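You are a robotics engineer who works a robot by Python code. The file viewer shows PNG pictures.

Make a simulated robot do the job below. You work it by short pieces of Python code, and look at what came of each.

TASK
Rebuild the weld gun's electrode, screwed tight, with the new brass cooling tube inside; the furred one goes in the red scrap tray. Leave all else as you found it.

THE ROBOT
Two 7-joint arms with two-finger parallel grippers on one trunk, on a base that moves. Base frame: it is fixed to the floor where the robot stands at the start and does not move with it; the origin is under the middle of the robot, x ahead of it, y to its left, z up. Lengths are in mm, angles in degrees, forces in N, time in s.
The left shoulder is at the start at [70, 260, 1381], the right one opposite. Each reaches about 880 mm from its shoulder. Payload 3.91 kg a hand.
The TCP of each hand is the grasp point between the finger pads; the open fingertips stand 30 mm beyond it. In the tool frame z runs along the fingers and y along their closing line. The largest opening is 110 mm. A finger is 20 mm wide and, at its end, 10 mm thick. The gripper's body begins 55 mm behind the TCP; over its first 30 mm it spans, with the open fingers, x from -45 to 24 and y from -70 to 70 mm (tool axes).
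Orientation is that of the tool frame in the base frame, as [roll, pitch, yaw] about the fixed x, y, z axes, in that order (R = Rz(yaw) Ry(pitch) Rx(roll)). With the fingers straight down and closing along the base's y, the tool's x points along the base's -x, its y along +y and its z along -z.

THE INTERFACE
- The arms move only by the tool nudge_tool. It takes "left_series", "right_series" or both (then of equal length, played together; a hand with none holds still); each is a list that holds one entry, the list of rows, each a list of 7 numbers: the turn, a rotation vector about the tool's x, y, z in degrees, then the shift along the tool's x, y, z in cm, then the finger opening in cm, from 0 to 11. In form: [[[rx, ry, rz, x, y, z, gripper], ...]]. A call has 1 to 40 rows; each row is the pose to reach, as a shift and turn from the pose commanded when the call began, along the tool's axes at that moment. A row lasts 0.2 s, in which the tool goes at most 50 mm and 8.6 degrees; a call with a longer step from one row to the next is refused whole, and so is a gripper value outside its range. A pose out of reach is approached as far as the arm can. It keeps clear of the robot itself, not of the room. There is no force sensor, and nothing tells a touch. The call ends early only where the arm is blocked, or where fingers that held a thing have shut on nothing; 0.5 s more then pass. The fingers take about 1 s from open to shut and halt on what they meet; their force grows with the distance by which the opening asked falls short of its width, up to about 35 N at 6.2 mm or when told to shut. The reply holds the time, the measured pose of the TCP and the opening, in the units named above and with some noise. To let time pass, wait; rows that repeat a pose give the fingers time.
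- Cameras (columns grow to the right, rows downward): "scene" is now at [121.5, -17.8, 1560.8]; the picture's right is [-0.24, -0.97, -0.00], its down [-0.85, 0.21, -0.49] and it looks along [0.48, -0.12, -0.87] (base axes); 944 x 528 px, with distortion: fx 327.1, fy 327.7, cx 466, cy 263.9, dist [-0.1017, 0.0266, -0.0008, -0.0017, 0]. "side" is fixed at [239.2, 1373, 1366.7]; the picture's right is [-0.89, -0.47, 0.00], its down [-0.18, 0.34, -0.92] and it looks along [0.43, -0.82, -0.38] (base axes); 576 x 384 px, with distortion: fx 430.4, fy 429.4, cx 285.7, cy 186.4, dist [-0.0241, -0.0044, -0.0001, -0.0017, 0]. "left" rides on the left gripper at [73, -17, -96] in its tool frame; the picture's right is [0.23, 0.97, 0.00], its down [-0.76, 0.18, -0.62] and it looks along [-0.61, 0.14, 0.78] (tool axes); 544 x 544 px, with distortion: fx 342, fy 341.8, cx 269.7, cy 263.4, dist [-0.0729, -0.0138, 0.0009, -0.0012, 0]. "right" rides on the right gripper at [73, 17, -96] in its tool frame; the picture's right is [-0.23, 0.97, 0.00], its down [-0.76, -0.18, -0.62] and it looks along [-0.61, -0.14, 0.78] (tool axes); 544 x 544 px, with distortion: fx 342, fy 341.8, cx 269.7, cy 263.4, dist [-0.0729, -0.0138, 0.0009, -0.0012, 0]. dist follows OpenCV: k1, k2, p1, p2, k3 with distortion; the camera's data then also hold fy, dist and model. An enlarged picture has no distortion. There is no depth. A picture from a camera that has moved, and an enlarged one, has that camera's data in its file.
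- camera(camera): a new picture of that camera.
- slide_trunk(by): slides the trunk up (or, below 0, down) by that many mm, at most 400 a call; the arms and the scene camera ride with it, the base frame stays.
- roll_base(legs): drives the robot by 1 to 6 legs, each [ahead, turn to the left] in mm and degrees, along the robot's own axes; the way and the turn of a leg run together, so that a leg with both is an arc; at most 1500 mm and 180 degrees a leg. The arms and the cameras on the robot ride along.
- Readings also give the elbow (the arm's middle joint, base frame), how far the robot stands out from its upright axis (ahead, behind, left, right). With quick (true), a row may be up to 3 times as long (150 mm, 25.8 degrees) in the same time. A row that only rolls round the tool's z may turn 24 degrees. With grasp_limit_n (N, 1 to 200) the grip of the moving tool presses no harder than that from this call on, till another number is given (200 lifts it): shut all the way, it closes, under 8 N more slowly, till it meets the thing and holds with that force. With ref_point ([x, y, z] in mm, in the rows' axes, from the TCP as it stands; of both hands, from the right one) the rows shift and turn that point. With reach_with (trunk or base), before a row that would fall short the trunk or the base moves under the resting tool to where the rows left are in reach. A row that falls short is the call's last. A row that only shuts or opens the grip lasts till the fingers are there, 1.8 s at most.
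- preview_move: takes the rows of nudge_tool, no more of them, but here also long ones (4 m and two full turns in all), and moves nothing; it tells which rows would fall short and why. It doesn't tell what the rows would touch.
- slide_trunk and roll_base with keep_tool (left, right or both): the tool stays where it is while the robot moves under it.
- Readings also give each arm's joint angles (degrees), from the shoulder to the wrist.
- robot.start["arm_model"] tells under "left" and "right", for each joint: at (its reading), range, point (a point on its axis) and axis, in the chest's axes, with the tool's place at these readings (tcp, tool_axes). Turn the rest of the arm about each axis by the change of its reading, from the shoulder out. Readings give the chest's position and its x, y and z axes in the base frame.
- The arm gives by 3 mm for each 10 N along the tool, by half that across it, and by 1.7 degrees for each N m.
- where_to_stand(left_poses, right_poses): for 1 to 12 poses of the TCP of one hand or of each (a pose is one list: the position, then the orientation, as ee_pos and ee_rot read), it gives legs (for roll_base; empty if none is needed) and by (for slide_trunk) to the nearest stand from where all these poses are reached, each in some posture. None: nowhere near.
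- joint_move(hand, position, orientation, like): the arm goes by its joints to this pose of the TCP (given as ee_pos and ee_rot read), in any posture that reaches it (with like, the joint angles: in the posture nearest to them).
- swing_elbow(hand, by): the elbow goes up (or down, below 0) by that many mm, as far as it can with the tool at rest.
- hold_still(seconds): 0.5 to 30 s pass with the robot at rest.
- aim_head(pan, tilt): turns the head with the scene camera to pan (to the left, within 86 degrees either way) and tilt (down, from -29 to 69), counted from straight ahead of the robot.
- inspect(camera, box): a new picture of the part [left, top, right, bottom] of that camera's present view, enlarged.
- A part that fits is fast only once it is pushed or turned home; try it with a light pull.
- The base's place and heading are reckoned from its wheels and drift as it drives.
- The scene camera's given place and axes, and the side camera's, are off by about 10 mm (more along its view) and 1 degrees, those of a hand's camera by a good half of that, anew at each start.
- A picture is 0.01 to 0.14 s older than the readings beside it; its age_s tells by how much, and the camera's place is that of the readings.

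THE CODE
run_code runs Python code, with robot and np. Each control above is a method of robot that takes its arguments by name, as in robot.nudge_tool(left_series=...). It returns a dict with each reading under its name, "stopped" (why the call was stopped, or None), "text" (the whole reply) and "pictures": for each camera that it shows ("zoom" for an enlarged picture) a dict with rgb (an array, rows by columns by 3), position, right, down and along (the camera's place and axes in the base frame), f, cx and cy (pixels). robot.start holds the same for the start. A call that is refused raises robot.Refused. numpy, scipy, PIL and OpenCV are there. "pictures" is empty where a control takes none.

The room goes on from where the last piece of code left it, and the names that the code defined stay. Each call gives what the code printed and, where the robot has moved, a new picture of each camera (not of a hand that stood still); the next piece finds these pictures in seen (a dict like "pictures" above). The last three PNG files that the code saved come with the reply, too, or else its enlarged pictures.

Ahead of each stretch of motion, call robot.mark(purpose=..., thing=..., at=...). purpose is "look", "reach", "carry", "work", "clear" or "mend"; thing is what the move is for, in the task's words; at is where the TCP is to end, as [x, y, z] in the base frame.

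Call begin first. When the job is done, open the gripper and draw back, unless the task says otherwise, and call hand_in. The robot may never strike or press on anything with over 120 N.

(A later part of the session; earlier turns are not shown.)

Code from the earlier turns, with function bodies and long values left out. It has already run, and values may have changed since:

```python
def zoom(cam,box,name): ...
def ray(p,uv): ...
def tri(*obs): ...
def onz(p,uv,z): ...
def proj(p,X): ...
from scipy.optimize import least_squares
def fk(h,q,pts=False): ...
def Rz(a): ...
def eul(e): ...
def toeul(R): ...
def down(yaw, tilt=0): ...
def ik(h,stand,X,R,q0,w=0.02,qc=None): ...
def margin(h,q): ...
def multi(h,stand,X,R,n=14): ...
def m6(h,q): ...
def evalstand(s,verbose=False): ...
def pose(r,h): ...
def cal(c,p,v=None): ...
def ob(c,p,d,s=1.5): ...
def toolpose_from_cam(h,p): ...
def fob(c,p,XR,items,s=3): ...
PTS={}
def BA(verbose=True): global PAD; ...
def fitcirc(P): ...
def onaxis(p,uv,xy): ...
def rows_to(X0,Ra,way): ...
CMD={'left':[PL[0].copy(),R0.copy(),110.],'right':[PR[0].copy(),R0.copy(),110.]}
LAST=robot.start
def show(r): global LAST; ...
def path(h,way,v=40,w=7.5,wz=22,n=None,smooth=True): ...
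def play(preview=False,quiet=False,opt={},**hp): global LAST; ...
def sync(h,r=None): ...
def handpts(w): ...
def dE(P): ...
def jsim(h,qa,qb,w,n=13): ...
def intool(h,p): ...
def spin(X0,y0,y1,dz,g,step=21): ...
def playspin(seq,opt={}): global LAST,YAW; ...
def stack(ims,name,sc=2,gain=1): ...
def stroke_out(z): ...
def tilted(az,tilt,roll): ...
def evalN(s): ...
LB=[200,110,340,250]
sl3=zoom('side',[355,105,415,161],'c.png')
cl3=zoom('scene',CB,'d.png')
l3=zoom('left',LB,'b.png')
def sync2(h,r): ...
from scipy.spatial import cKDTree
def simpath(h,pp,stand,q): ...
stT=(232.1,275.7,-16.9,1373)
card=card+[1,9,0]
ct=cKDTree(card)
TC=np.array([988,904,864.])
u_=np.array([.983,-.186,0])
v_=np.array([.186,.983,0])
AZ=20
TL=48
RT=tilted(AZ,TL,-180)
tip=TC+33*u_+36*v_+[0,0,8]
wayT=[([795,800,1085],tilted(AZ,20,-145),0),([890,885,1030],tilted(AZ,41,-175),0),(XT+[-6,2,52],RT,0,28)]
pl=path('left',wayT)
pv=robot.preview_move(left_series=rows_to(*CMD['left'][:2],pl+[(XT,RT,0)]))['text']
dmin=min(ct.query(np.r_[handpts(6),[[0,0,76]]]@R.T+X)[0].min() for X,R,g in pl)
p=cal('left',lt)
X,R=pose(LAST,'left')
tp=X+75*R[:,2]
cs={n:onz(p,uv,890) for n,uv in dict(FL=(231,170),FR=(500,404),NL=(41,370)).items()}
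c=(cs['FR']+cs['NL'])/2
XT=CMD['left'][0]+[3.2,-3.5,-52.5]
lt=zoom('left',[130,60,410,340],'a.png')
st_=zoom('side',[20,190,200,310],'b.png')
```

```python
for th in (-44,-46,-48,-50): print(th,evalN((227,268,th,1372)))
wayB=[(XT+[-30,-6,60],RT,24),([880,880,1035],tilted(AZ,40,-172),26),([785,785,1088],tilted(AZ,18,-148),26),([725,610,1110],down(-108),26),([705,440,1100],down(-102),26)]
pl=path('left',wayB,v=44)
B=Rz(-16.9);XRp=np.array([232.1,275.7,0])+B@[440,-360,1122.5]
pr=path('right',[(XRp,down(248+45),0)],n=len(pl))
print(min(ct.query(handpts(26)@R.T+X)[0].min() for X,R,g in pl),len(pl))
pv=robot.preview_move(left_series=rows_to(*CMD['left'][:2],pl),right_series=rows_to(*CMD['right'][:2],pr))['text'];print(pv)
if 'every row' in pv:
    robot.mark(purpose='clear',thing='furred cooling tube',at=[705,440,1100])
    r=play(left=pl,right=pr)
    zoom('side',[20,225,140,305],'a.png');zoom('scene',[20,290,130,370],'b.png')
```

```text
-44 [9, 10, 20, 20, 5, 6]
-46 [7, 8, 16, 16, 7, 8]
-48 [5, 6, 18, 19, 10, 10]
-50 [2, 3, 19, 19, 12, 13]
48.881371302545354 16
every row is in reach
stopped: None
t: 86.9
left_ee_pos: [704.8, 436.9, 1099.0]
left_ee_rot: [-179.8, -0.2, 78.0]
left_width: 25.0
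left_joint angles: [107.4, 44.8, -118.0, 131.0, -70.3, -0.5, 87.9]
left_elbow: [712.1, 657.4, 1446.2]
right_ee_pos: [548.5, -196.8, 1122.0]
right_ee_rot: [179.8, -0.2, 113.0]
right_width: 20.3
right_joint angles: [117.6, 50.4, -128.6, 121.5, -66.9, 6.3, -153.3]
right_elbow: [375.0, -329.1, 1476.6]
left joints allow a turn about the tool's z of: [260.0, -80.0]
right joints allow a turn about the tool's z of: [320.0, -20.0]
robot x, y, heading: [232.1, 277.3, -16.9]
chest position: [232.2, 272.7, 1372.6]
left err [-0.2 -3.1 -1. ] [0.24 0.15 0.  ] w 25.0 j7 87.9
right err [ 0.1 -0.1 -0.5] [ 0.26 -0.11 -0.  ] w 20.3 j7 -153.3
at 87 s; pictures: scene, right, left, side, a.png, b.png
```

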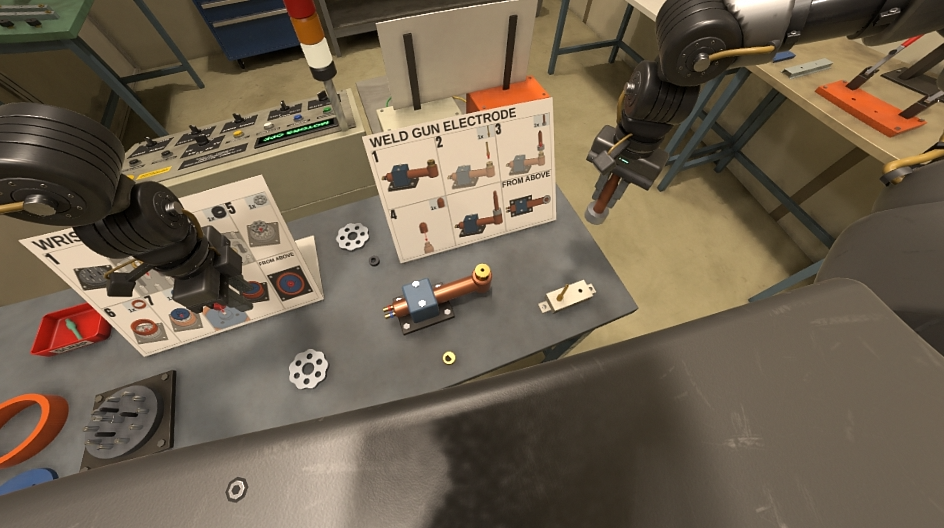

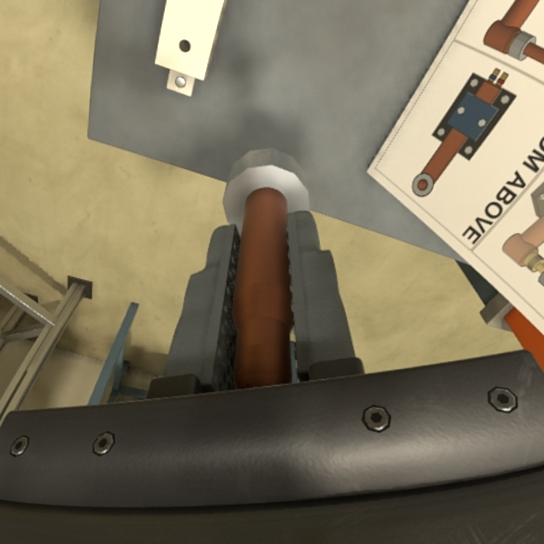

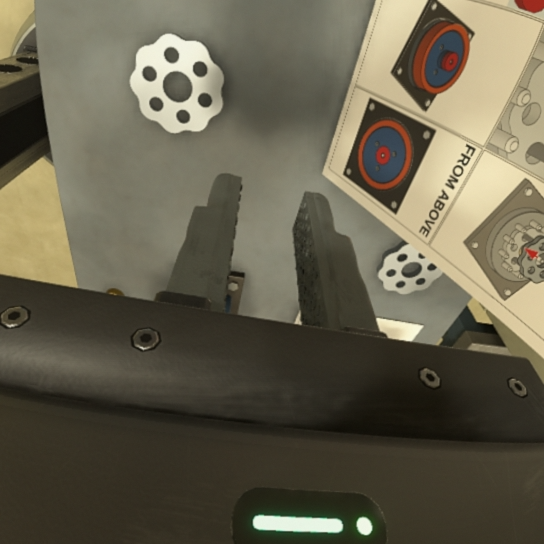

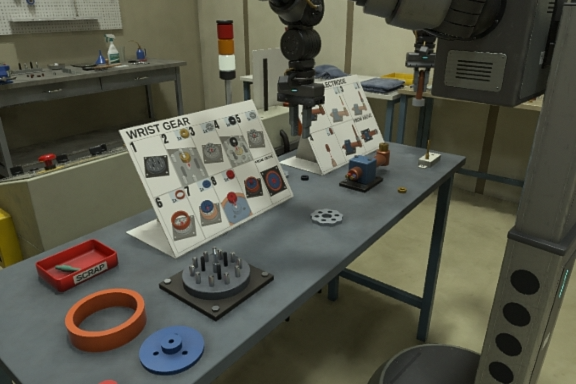

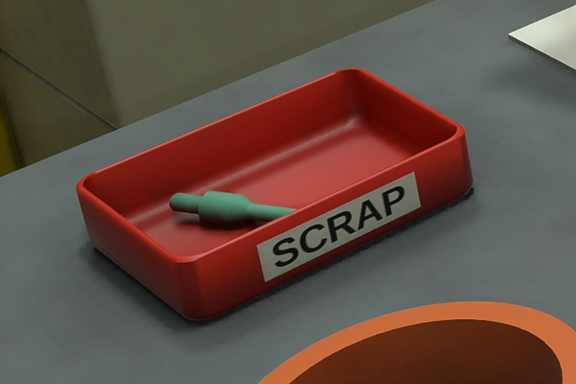

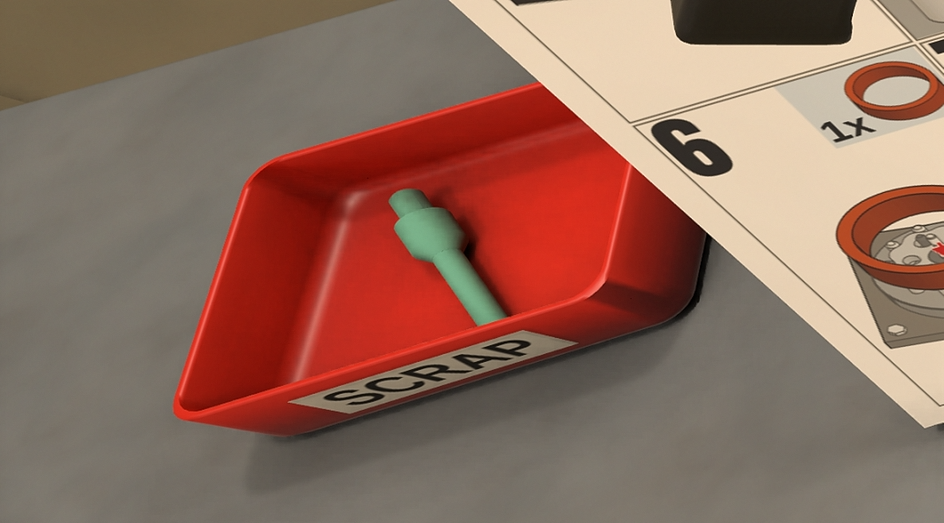

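```python
robot.mark(purpose='reach',thing='new brass cooling tube',at=[477,-99,941])
r=robot.roll_base(legs=[[0,-29]]);show(r)
sync2('left',r);sync2('right',r)
p=cal('scene',robot.camera(camera='scene')['pictures']['scene'])
def boxat(cam,X,w,h=None):
    p=cal(cam,robot.camera(camera=cam)['pictures'][cam]);u,v=proj(p,X);h=h or w
    return [int(max(0,u-w/2)),int(max(0,v-h/2)),int(u+w/2),int(v+h/2)]
e1=zoom('scene',boxat('scene',[475,-120,900],90,60),'a.png')
e2=zoom('scene',boxat('scene',[610,110,930],140,100),'b.png')
```

```text
stopped: None
t: 88.9
left_ee_pos: [725.0, 189.5, 1098.6]
left_ee_rot: [-179.8, 0.0, 49.0]
left_width: 25.0
left_joint angles: [107.4, 44.9, -117.9, 130.9, -70.4, -0.5, 87.7]
left_elbow: [841.4, 375.4, 1444.4]
right_ee_pos: [280.1, -290.3, 1122.7]
right_ee_rot: [-179.9, -0.1, 83.9]
right_width: 20.3
right_joint angles: [117.6, 50.4, -128.5, 121.5, -66.9, 6.3, -153.4]
right_elbow: [61.2, -320.7, 1475.1]
robot x, y, heading: [227.8, 277.6, -45.8]
chest position: [232.2, 274.7, 1372.7]
sync left [ 725.08  188.1  1098.17] [-179.8     0.04   48.94]
sync right [ 279.54 -290.78 1122.77] [-179.97   -0.11   83.88]
at 89 s; pictures: scene, right, left, side, a.png, b.png
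```

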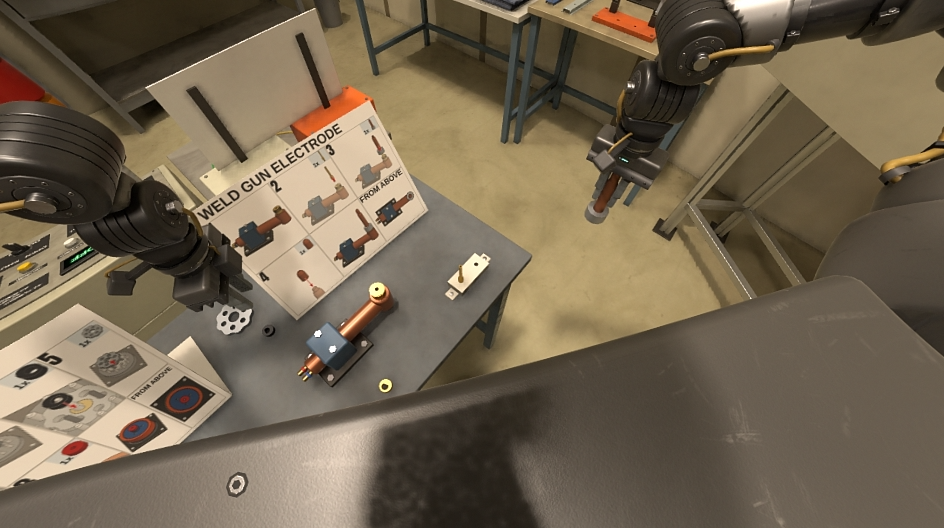

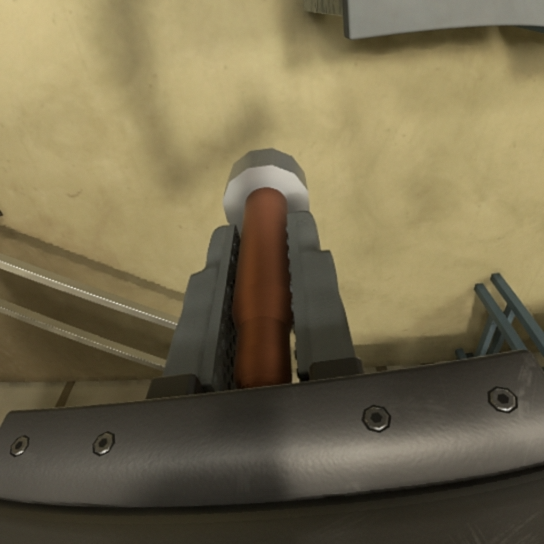

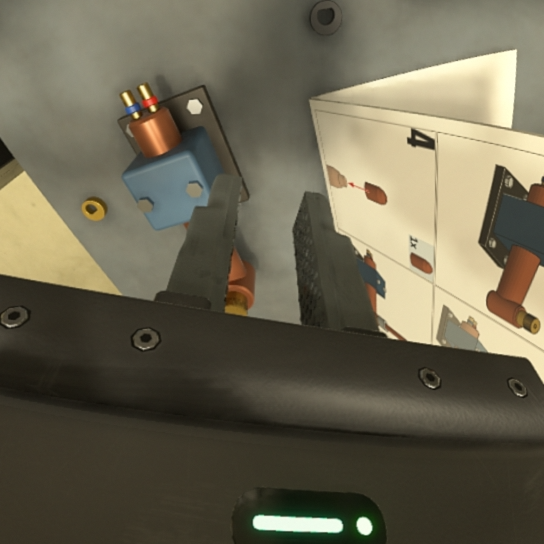

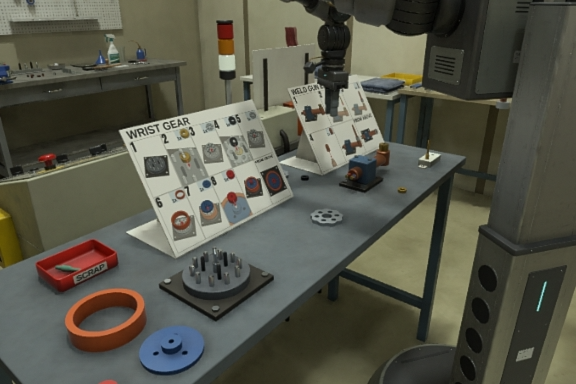

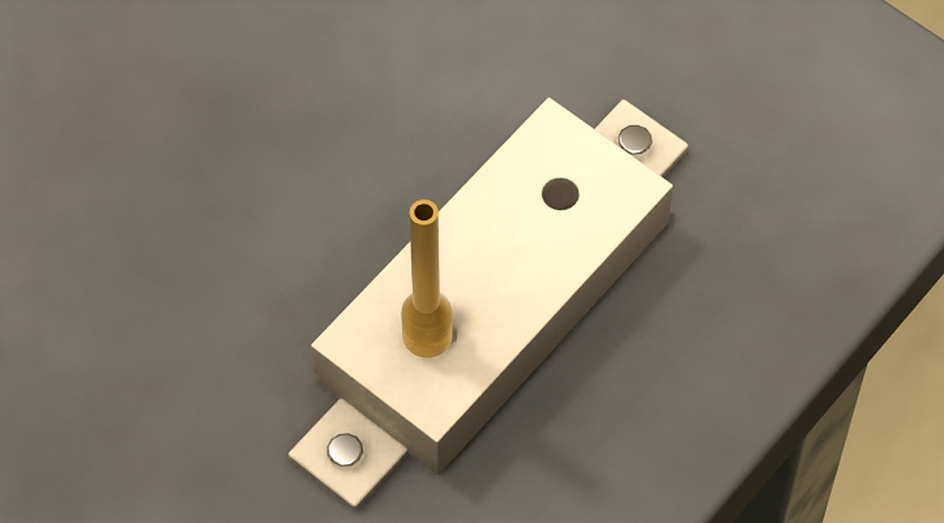

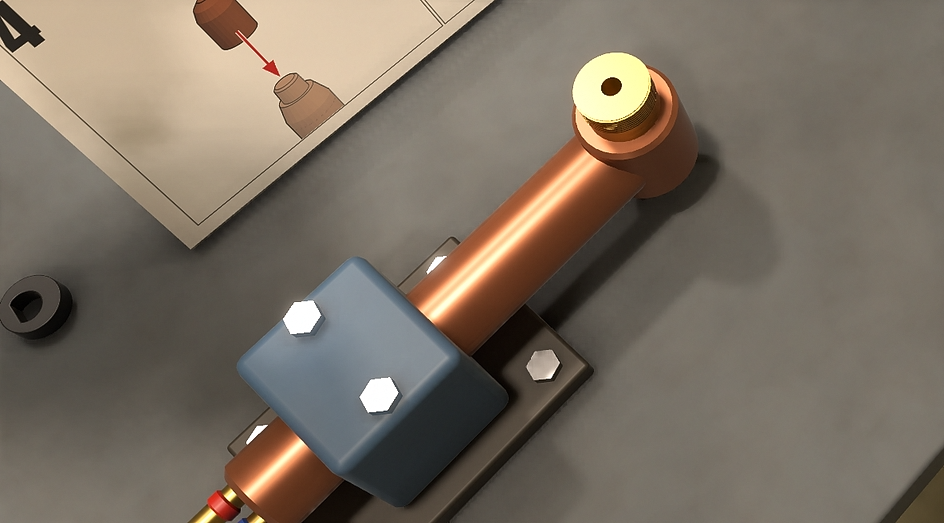

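```python
PTS['spig']=np.array([592.3,25.3,955.3])
A=[];Bq=[]
for pic,d in ((e1,dict(tube=(424,212),hole=(560,194),hFL=(311,346),hFR=(548,98),hNR=(672,185),hNL=(438,442),bL=(345,450),bR=(635,139))),(e2,dict(spig=(611,86),blueN=(378,396),blueF=(301,317),pNR=(542,365),cardBL=(191,249),cardBLi=(198,225)))):
    for n,uv in d.items():
        X=onz(cal('scene',pic),uv,PTS[n][2]);A.append(PTS[n][:2]);Bq.append(X[:2]);print(n,X,X-PTS[n])
A=np.array(A);Bq=np.array(Bq);a=A-A.mean(0);b=Bq-Bq.mean(0);dth=np.degrees(np.arctan2((a[:,0]*b[:,1]-a[:,1]*b[:,0]).sum(),(a*b).sum()))
def W(X): return Rz(dth)@(np.array(X,float)-np.r_[A.mean(0),0])+np.r_[Bq.mean(0),0]
NT=W(PTS['tube']);SP=W(PTS['spig']);print(dth,NT,SP)
YL=-135
pl=path('left',[([600,40,1075],down(-133),26),(NT+[12,14,62],down(YL),26,32),(NT+[0,0,40],down(YL),25,15)])
pv=robot.preview_move(left_series=rows_to(*CMD['left'][:2],pl+[(NT+[0,0,-10],down(YL),20)]))['text'];print(pv)
if 'every row' in pv:
    r=play(left=pl)
    l4=zoom('left',[195,65,365,235],'a.png')
```

```text
tube [ 480.67 -102.54  950.81] [ 9.09  5.69 -0.  ]
hole [ 471.59 -157.39  882.59] [9.8  5.76 0.  ]
hFL [505.61 -84.26 882.57] [8.82 6.37 0.  ]
hFR [ 489.45 -182.12  882.57] [10.18  6.26 -0.  ]
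hNR [ 446.71 -175.28  882.57] [10.18  5.49  0.  ]
hNL [462.6  -77.52 882.59] [8.75 5.31 0.  ]
bL [486.14 -68.69 867.66] [8.78 6.13 0.  ]
bR [ 465.86 -190.73  867.74] [10.15  5.86  0.  ]
spig [599.69  31.37 955.3 ] [7.39 6.07 0.  ]
blueN [600.56 173.75 945.65] [6.56 7.07 0.  ]
blueF [646.16 165.83 945.99] [6.78 7.74 0.  ]
pNR [583.8  128.74 876.23] [7.1  6.85 0.  ]
cardBL [754.65 166.04 865.07] [ 5.86  8.56 -0.  ]
cardBLi [756.03 156.53 871.19] [6.44 8.8  0.  ]
0.5879739023520485 [ 480.75 -102.41  950.81] [600.09  32.35 955.3 ]
every row is in reach
stopped: None
t: 92.8
left_ee_pos: [480.3, -101.0, 991.8]
left_ee_rot: [180.0, 0.0, 45.0]
left_width: 25.0
left_joint angles: [89.2, -15.6, -115.5, 80.6, -65.0, 3.2, 98.1]
left_elbow: [625.0, 60.0, 1354.3]
right_ee_pos: [279.3, -292.2, 1121.6]
right_ee_rot: [-180.0, -0.2, 83.9]
right_width: 20.3
right_joint angles: [117.4, 50.4, -128.6, 121.4, -66.9, 6.2, -153.4]
right_elbow: [61.2, -320.7, 1475.1]
left joints allow a turn about the tool's z of: [280.0, -80.0]
robot x, y, heading: [227.8, 277.6, -45.8]
chest position: [231.3, 274.5, 1373.7]
left err [-0.4  1.4  1. ] [0. 0. 0.] w 25.0 j7 98.1
at 93 s; pictures: scene, left, side, a.png
```

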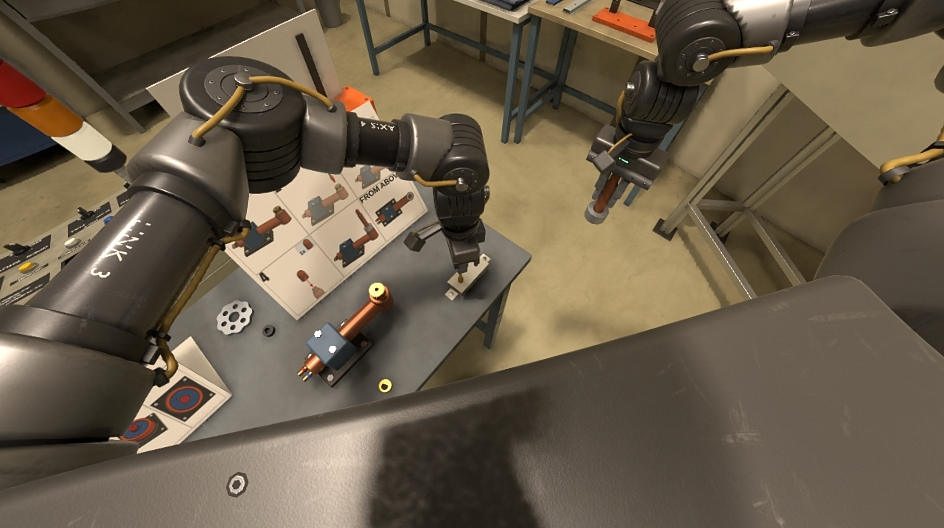

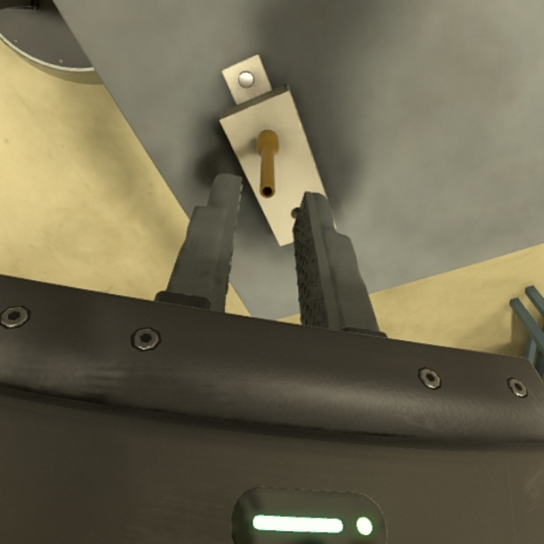

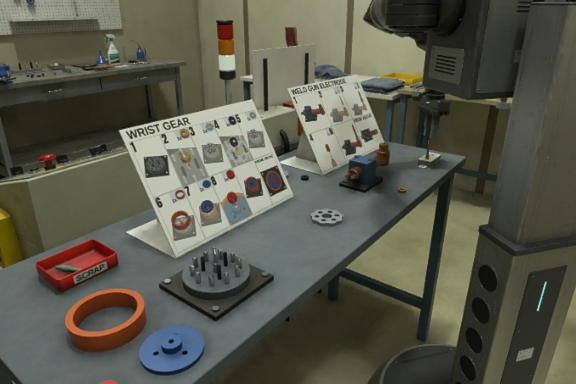

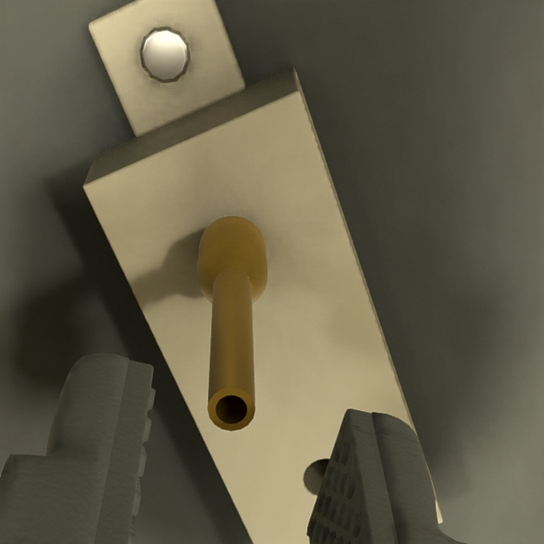

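```python
o=onz(intool('left',l4),(232,409),40.5);print(o)
RLn=down(YL);d=RLn@np.array([o[0]-0.8,o[1]+0.2,0]);print(d)
GN=CMD['left'][0]+d;GN[2]=940.8
r=play(left=path('left',[(GN+[0,0,12],RLn,20,20),(GN,RLn,18,12)])+[(GN,RLn,0)],quiet=True)
l5=zoom('left',LB,'a.png')
if not r['stopped'] and 4<r['left_width']<8:
    robot.mark(purpose='carry',thing='new brass cooling tube',at=(SP+[0,0,58]).tolist())
    HV=SP+d+[0,0,1044-955.3]
    up=[(GN+[0,0,z],RLn,0) for z in (4,11,22,42)]
    sv=[CMD['left'][0].copy(),CMD['left'][1].copy(),0];CMD['left']=[GN+[0,0,42],RLn,0]
    rest=path('left',[(GN+[20,22,100],RLn,0,32),(HV+[-35,-40,16],RLn,0,38),(HV,RLn,0,20)]);CMD['left']=sv
    r=play(left=up+rest,quiet=True)
    l6=zoom('left',LB,'a.png');stack([l3['rgb'],l6['rgb']],'a.png',1.5)
    sl6=zoom('side',[364,130,404,156],'b.png');CB2=boxat('scene',SP+[0,0,10],70,45);cl6=zoom('scene',CB2,'c.png')
```

```text
[ 0.57 -0.62 40.5 ]
[-0.46  0.13 -0.  ]
left err [-0.5  2.4  0.3] [0.14 0.   0.  ] w 5.7 j7 94.3
left err [-0.   2.2  0.9] [ 0.07  0.07 -0.  ] w 5.7 j7 101.8
at 97 s; pictures: scene, left, side, a.png, b.png, c.png
```

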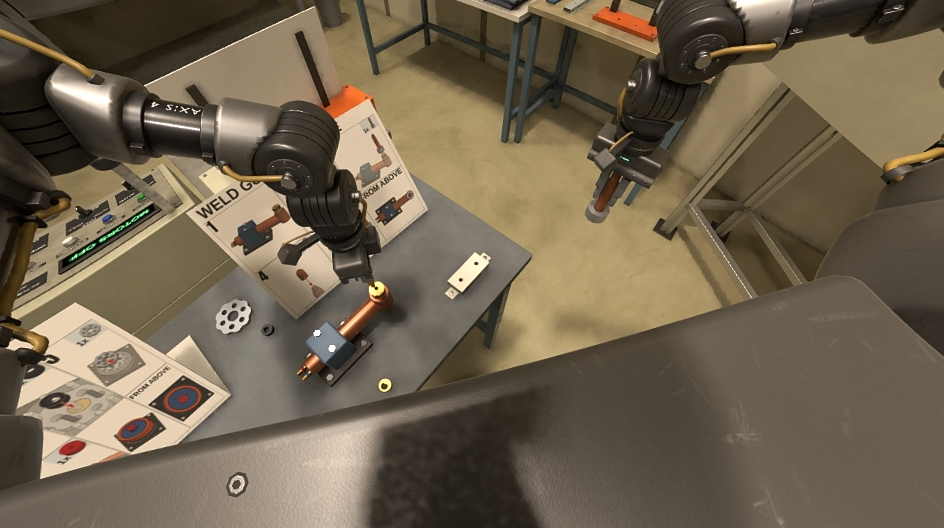

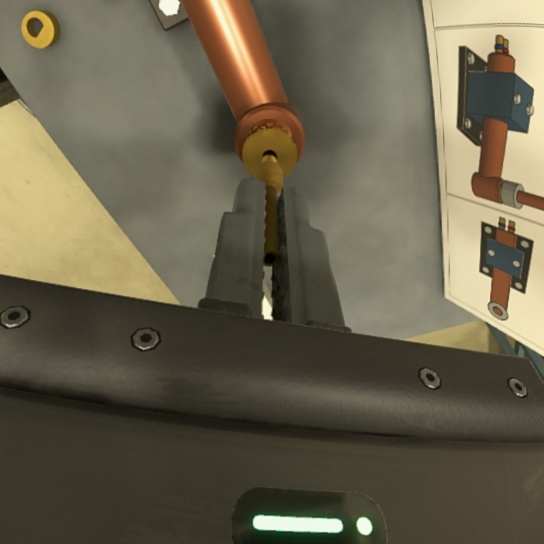

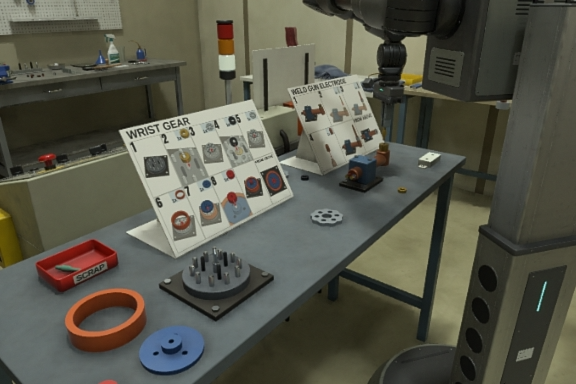

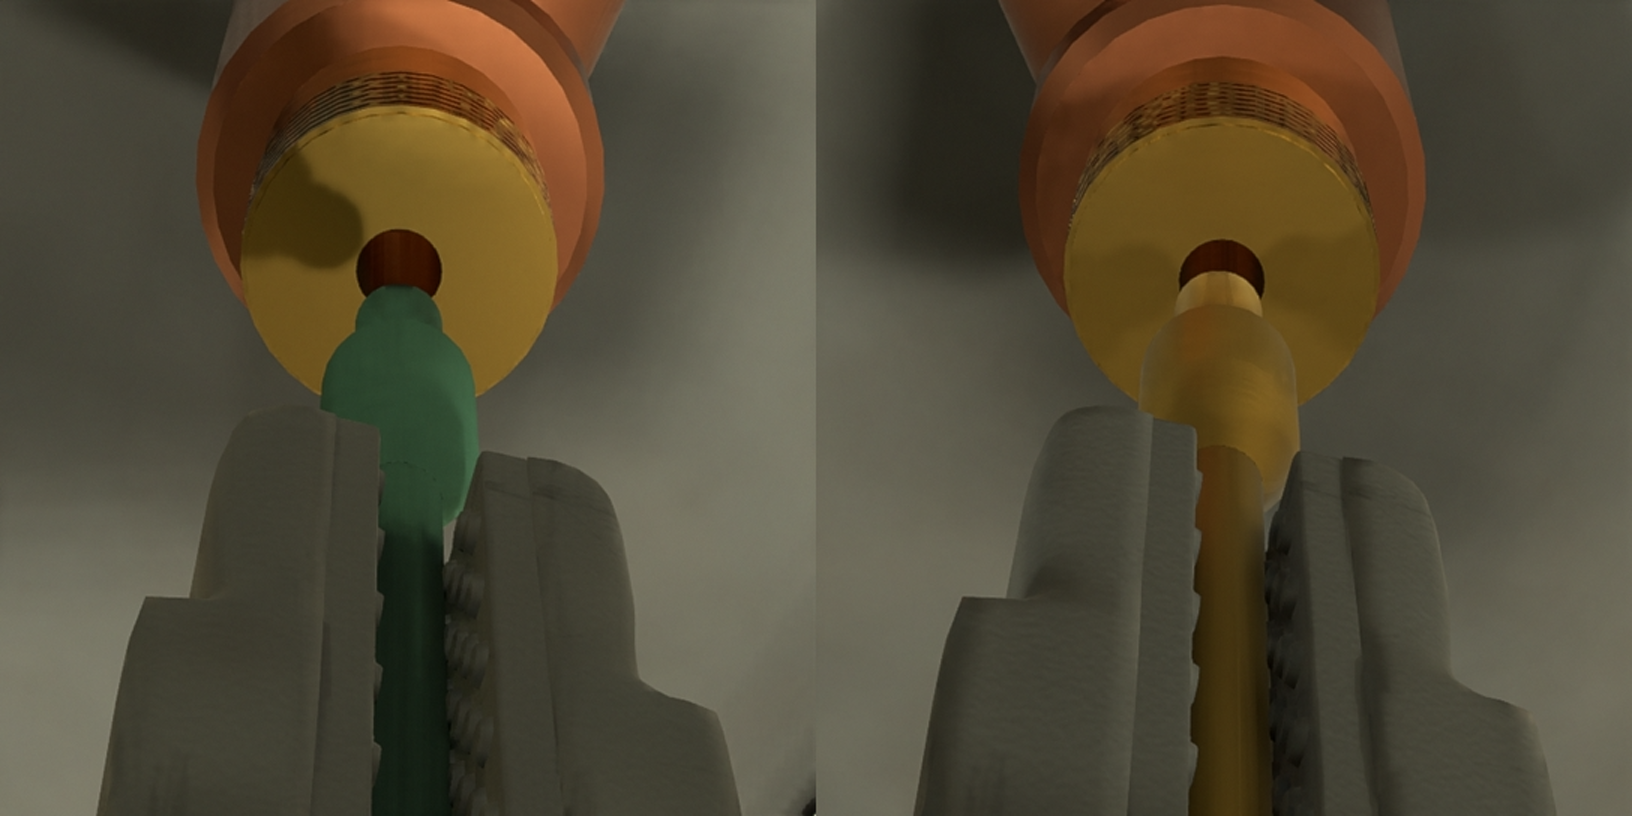

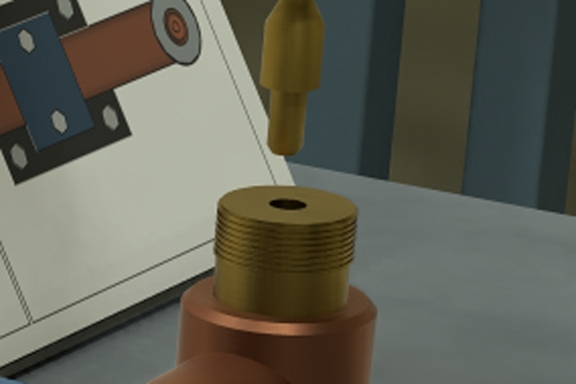

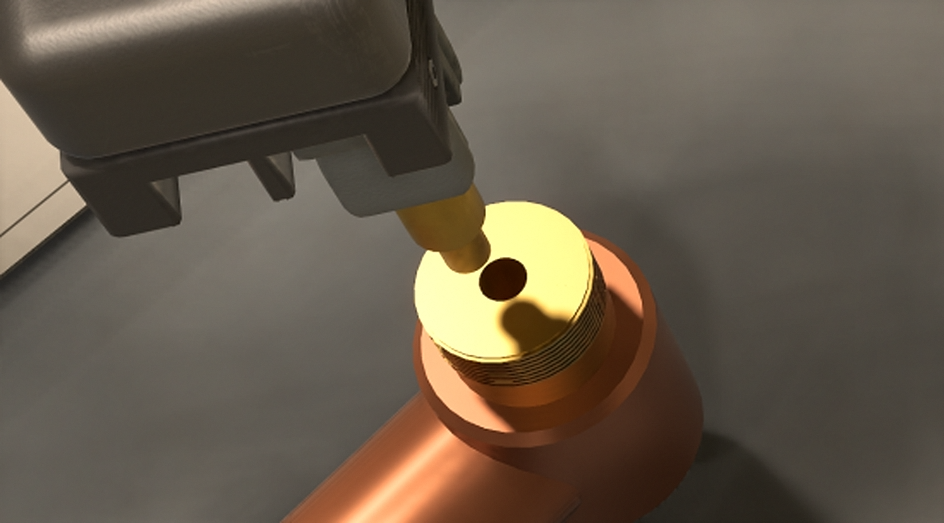

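```python
def sideW(p):
    q=cal('side',p);q['position']=W(q['position'])
    for k in('right','down','along'): q[k]=Rz(dth)@q[k]
    return q
def reloff(ref,obs):
    # obs: (pic, uv_ref, uv_obj); returns obj-ref in 3D
    def f(d): return np.concatenate([((proj(p,ref+d)-proj(p,ref))-(np.array(b,float)-a))*w for p,a,b,w in obs])
    s=least_squares(f,np.zeros(3));return s.x,s.fun.round(1)
stack([l3['rgb'][130:260,210:330],l6['rgb'][130:260,210:330]],'a.png',6,1.4)
stack([sl6['rgb'][100:230,230:350],cl6['rgb'][190:320,420:540]],'b.png',6,1.2)
print(reloff(SP,[(sideW(sl6),(287.5,204),(285.5,150.5),1),(cal('scene',cl6),(503,279),(465.5,250),1),(cal('left',l6),(406/1.5,281.5/1.5),(403/1.5,312/1.5),1)]))
print(reloff(PTS['spig'],[(cal('side',sl3),(280,266),(283,239),1),(cal('scene',cl3),(475,283),(464.5,256),1),(cal('left',l3),(399/1.5,271/1.5),(399/1.5,326/1.5),1)]))
```

```text
(array([ 1.33,  2.35, 13.89]), array([-1.4, -3.5,  3.2,  2.5,  1.4, -1.2]))
(array([-0.09,  0.46, 14.44]), array([-0.5, -1.9,  1.2,  0.9,  0.3, -0.5]))
at 97 s; pictures: a.png, b.png
```

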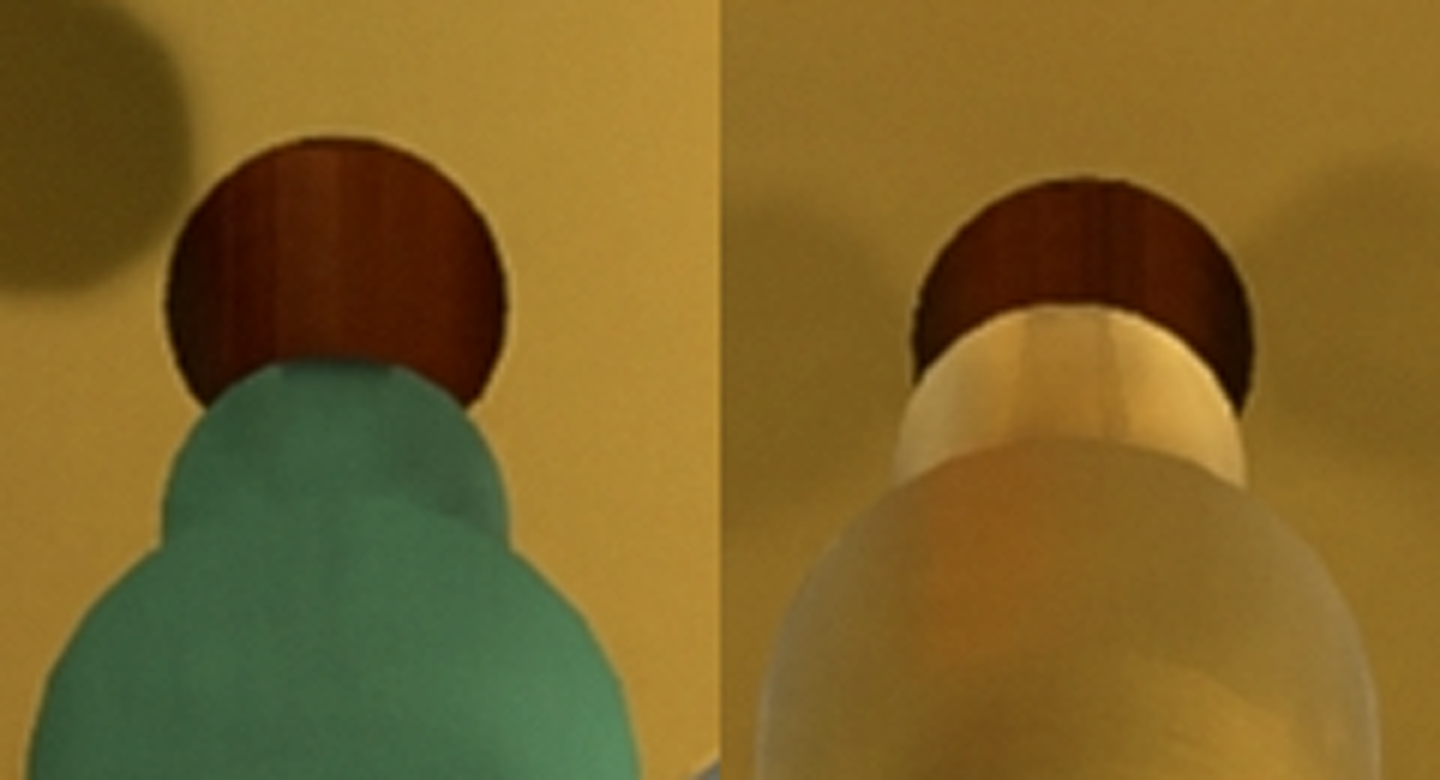

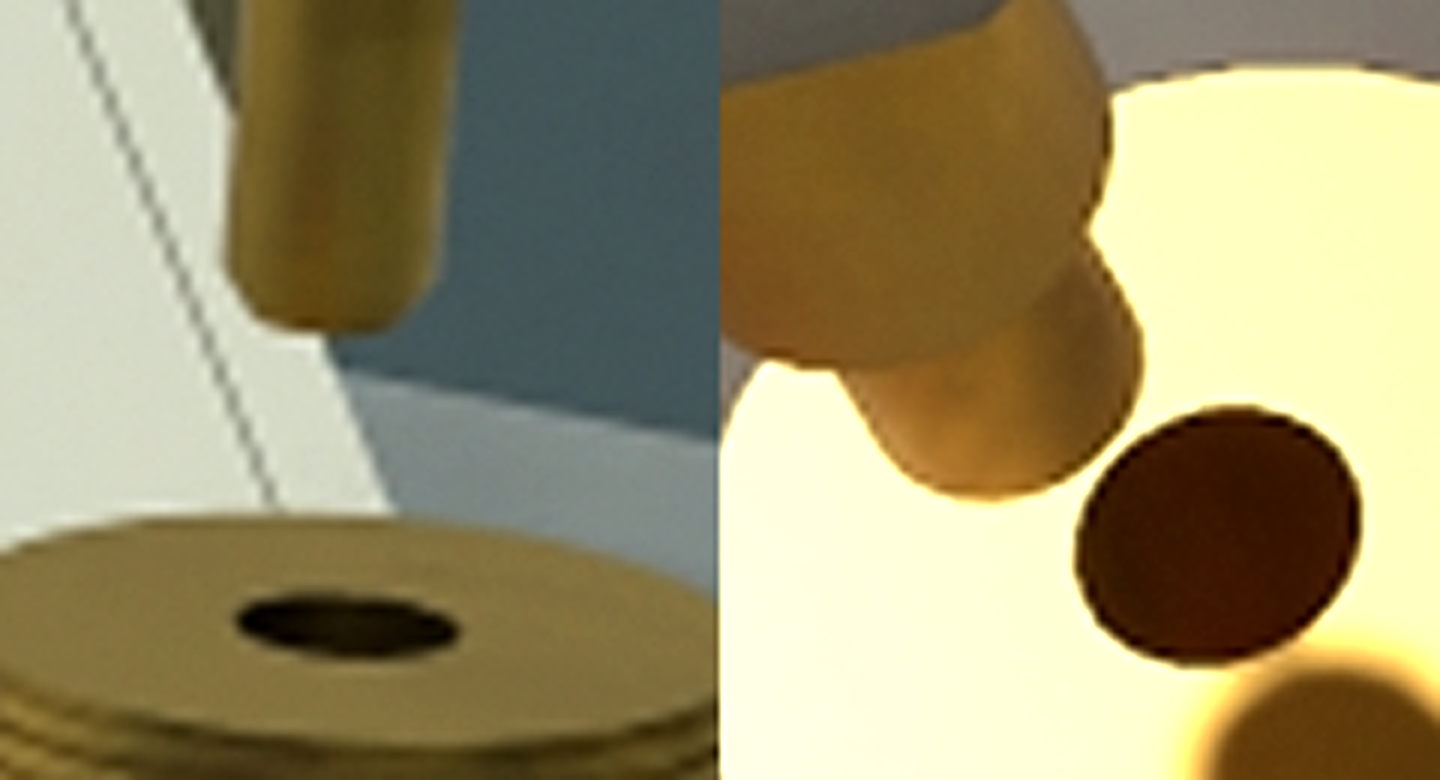

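```python
P1=CMD['left'][0]+[-1.35,-2.15,-10.0]
r=play(left=[(P1+[0,0,4],RLn,0),(P1,RLn,0)],quiet=True)
l7=zoom('left',LB,'a.png');sl7=zoom('side',[364,130,404,156],'a.png');cl7=zoom('scene',CB2,'a.png')
stack([l7['rgb'][140:270,210:330],sl7['rgb'][100:230,230:350],cl7['rgb'][190:320,420:540]],'a.png',5,1.2)
```

```text
left err [-0.4  2.8 -0.5] [0.14 0.   0.  ] w 5.7 j7 101.3
at 98 s; pictures: scene, left, side, a.png
```

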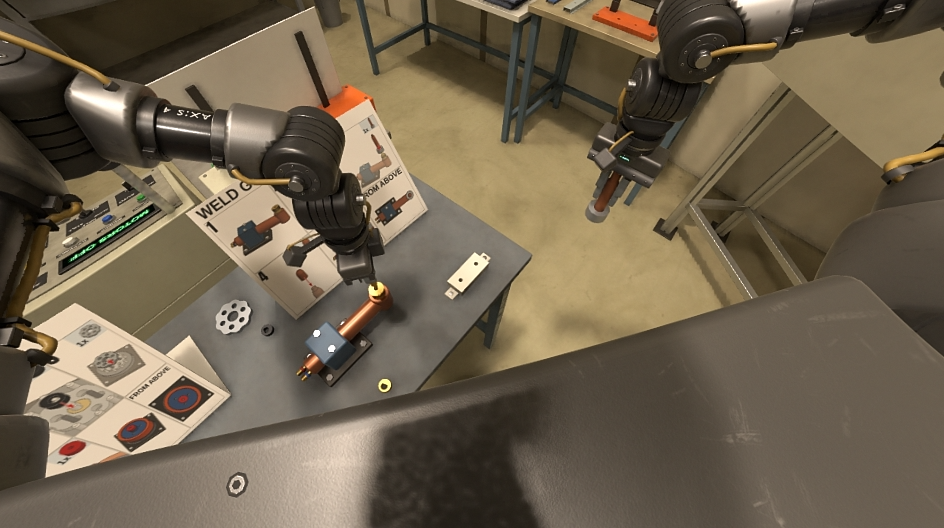

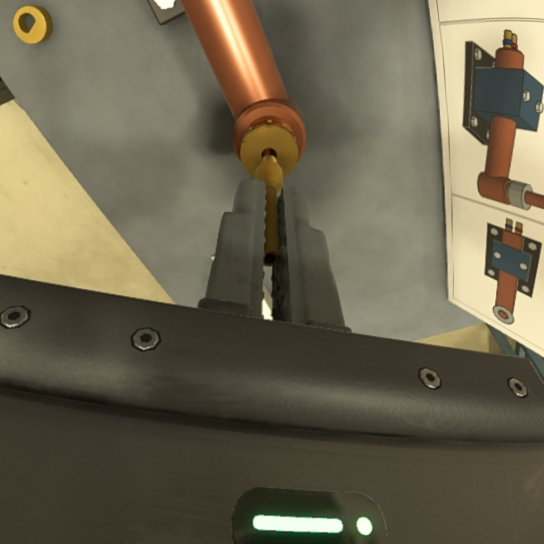

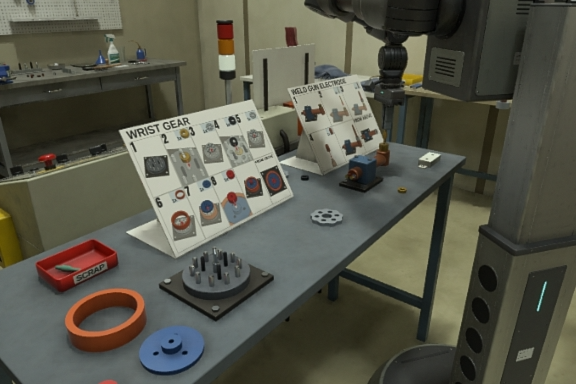

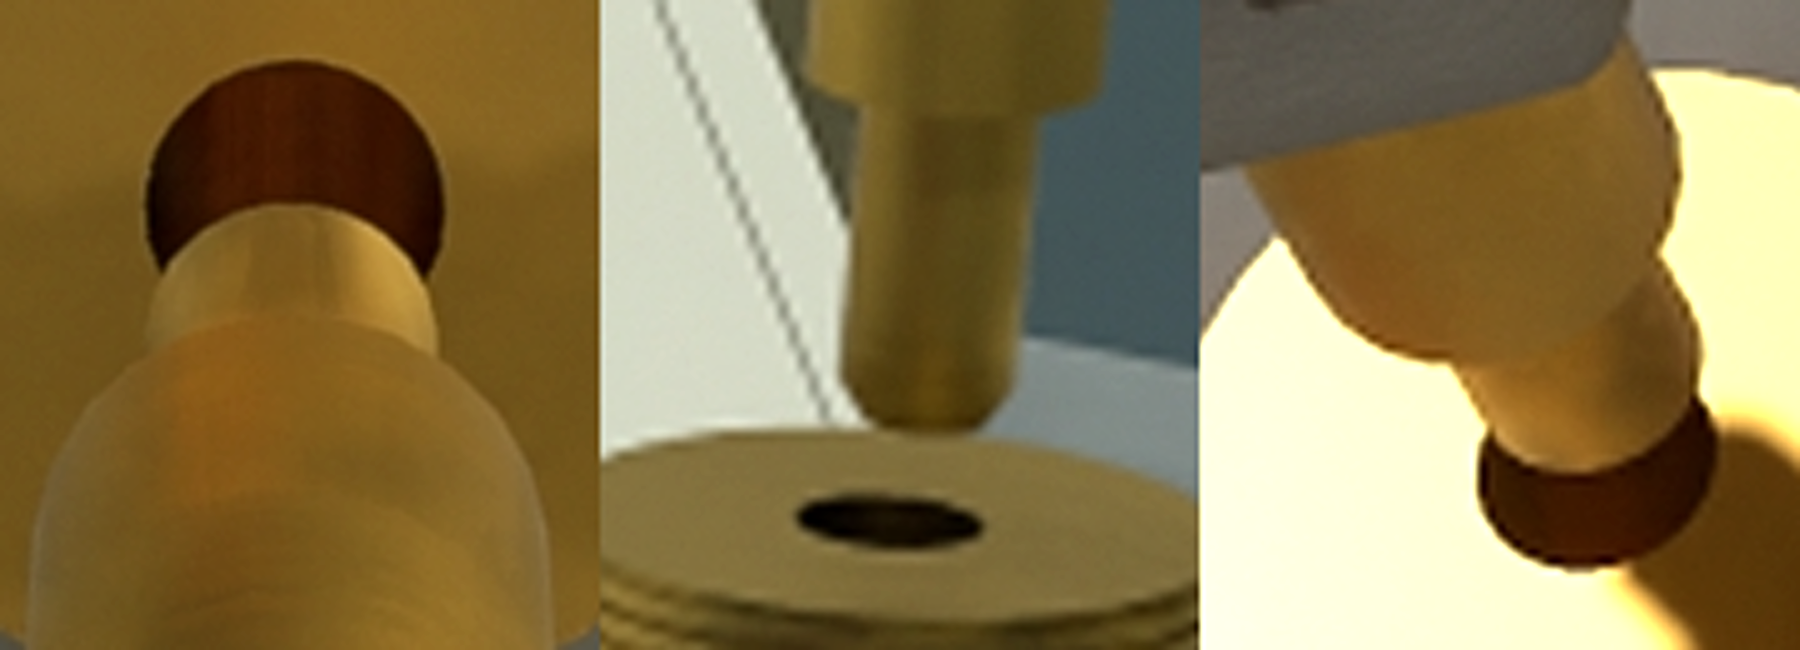

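```python
o,res=reloff(SP,[(sideW(sl7),(0,0),(7.6,-27.4),1),(cal('scene',cl7),(0,0),(-2.4,-19),1),(cal('left',l7),(0,0),(-.6,27.6),1)]);print(o,res)
print(reloff(SP,[(sideW(sl6),(0,0),((333-348)/6,(270-626)/6),1),(cal('scene',cl6),(0,0),((1008-1218)/6,(375-535)/6),1),(cal('left',l6),(0,0),((1070-1083)/6,(303+170-342)/6),1)]))
```

```text
[-0.74 -1.08  6.45] [-0.5 -0.6  0.6  0.7  0.3 -0. ]
(array([ 1.11,  2.43, 14.55]), array([ 0.2, -0.3,  0.4, -0.4, -0.1, -0.6]))
at 98 s; pictures: none, as the robot has not moved
```

```python
l7=zoom('left',LB,'a.png');sl7=zoom('side',[364,130,404,156],'a.png');cl7=zoom('scene',CB2,'a.png')
print(toolpose_from_cam('left',l6)[0],toolpose_from_cam('left',l7)[0],l7['age_s'])
stack([l7['rgb'][140:270,210:330],sl7['rgb'][100:230,230:350],cl7['rgb'][190:320,420:540]],'a.png',5,1.2)
```

```text
[ 600.36   33.67 1044.14] [ 598.39   30.85 1032.96] 0.098
at 98 s; pictures: a.png
```

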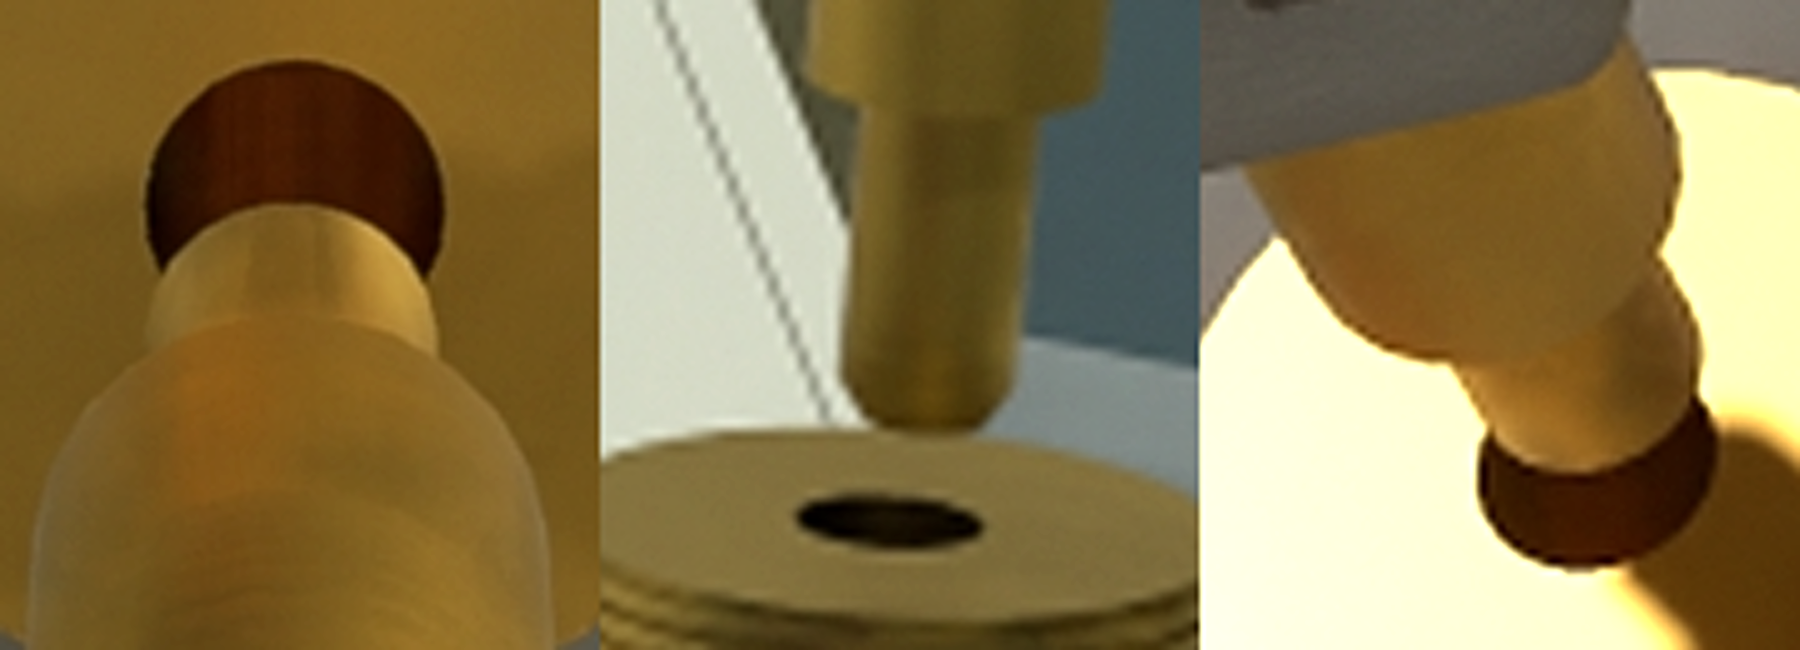

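```python
P2=CMD['left'][0]+[0.65,0.95,-4.0]
r=play(left=[(P2,RLn,0)],quiet=True)
l8=zoom('left',LB,'a.png');sl8=zoom('side',[364,130,404,156],'a.png');cl8=zoom('scene',CB2,'a.png')
print(toolpose_from_cam('left',l8)[0])
stack([l8['rgb'][140:270,210:330],sl8['rgb'][100:230,230:350],cl8['rgb'][190:320,420:540]],'a.png',5,1.2)
```

```text
left err [1.7 1.9 0.8] [0.14 0.   0.  ] w 5.7 j7 101.0
[ 599.04   31.83 1029.69]
at 99 s; pictures: scene, left, side, a.png
```

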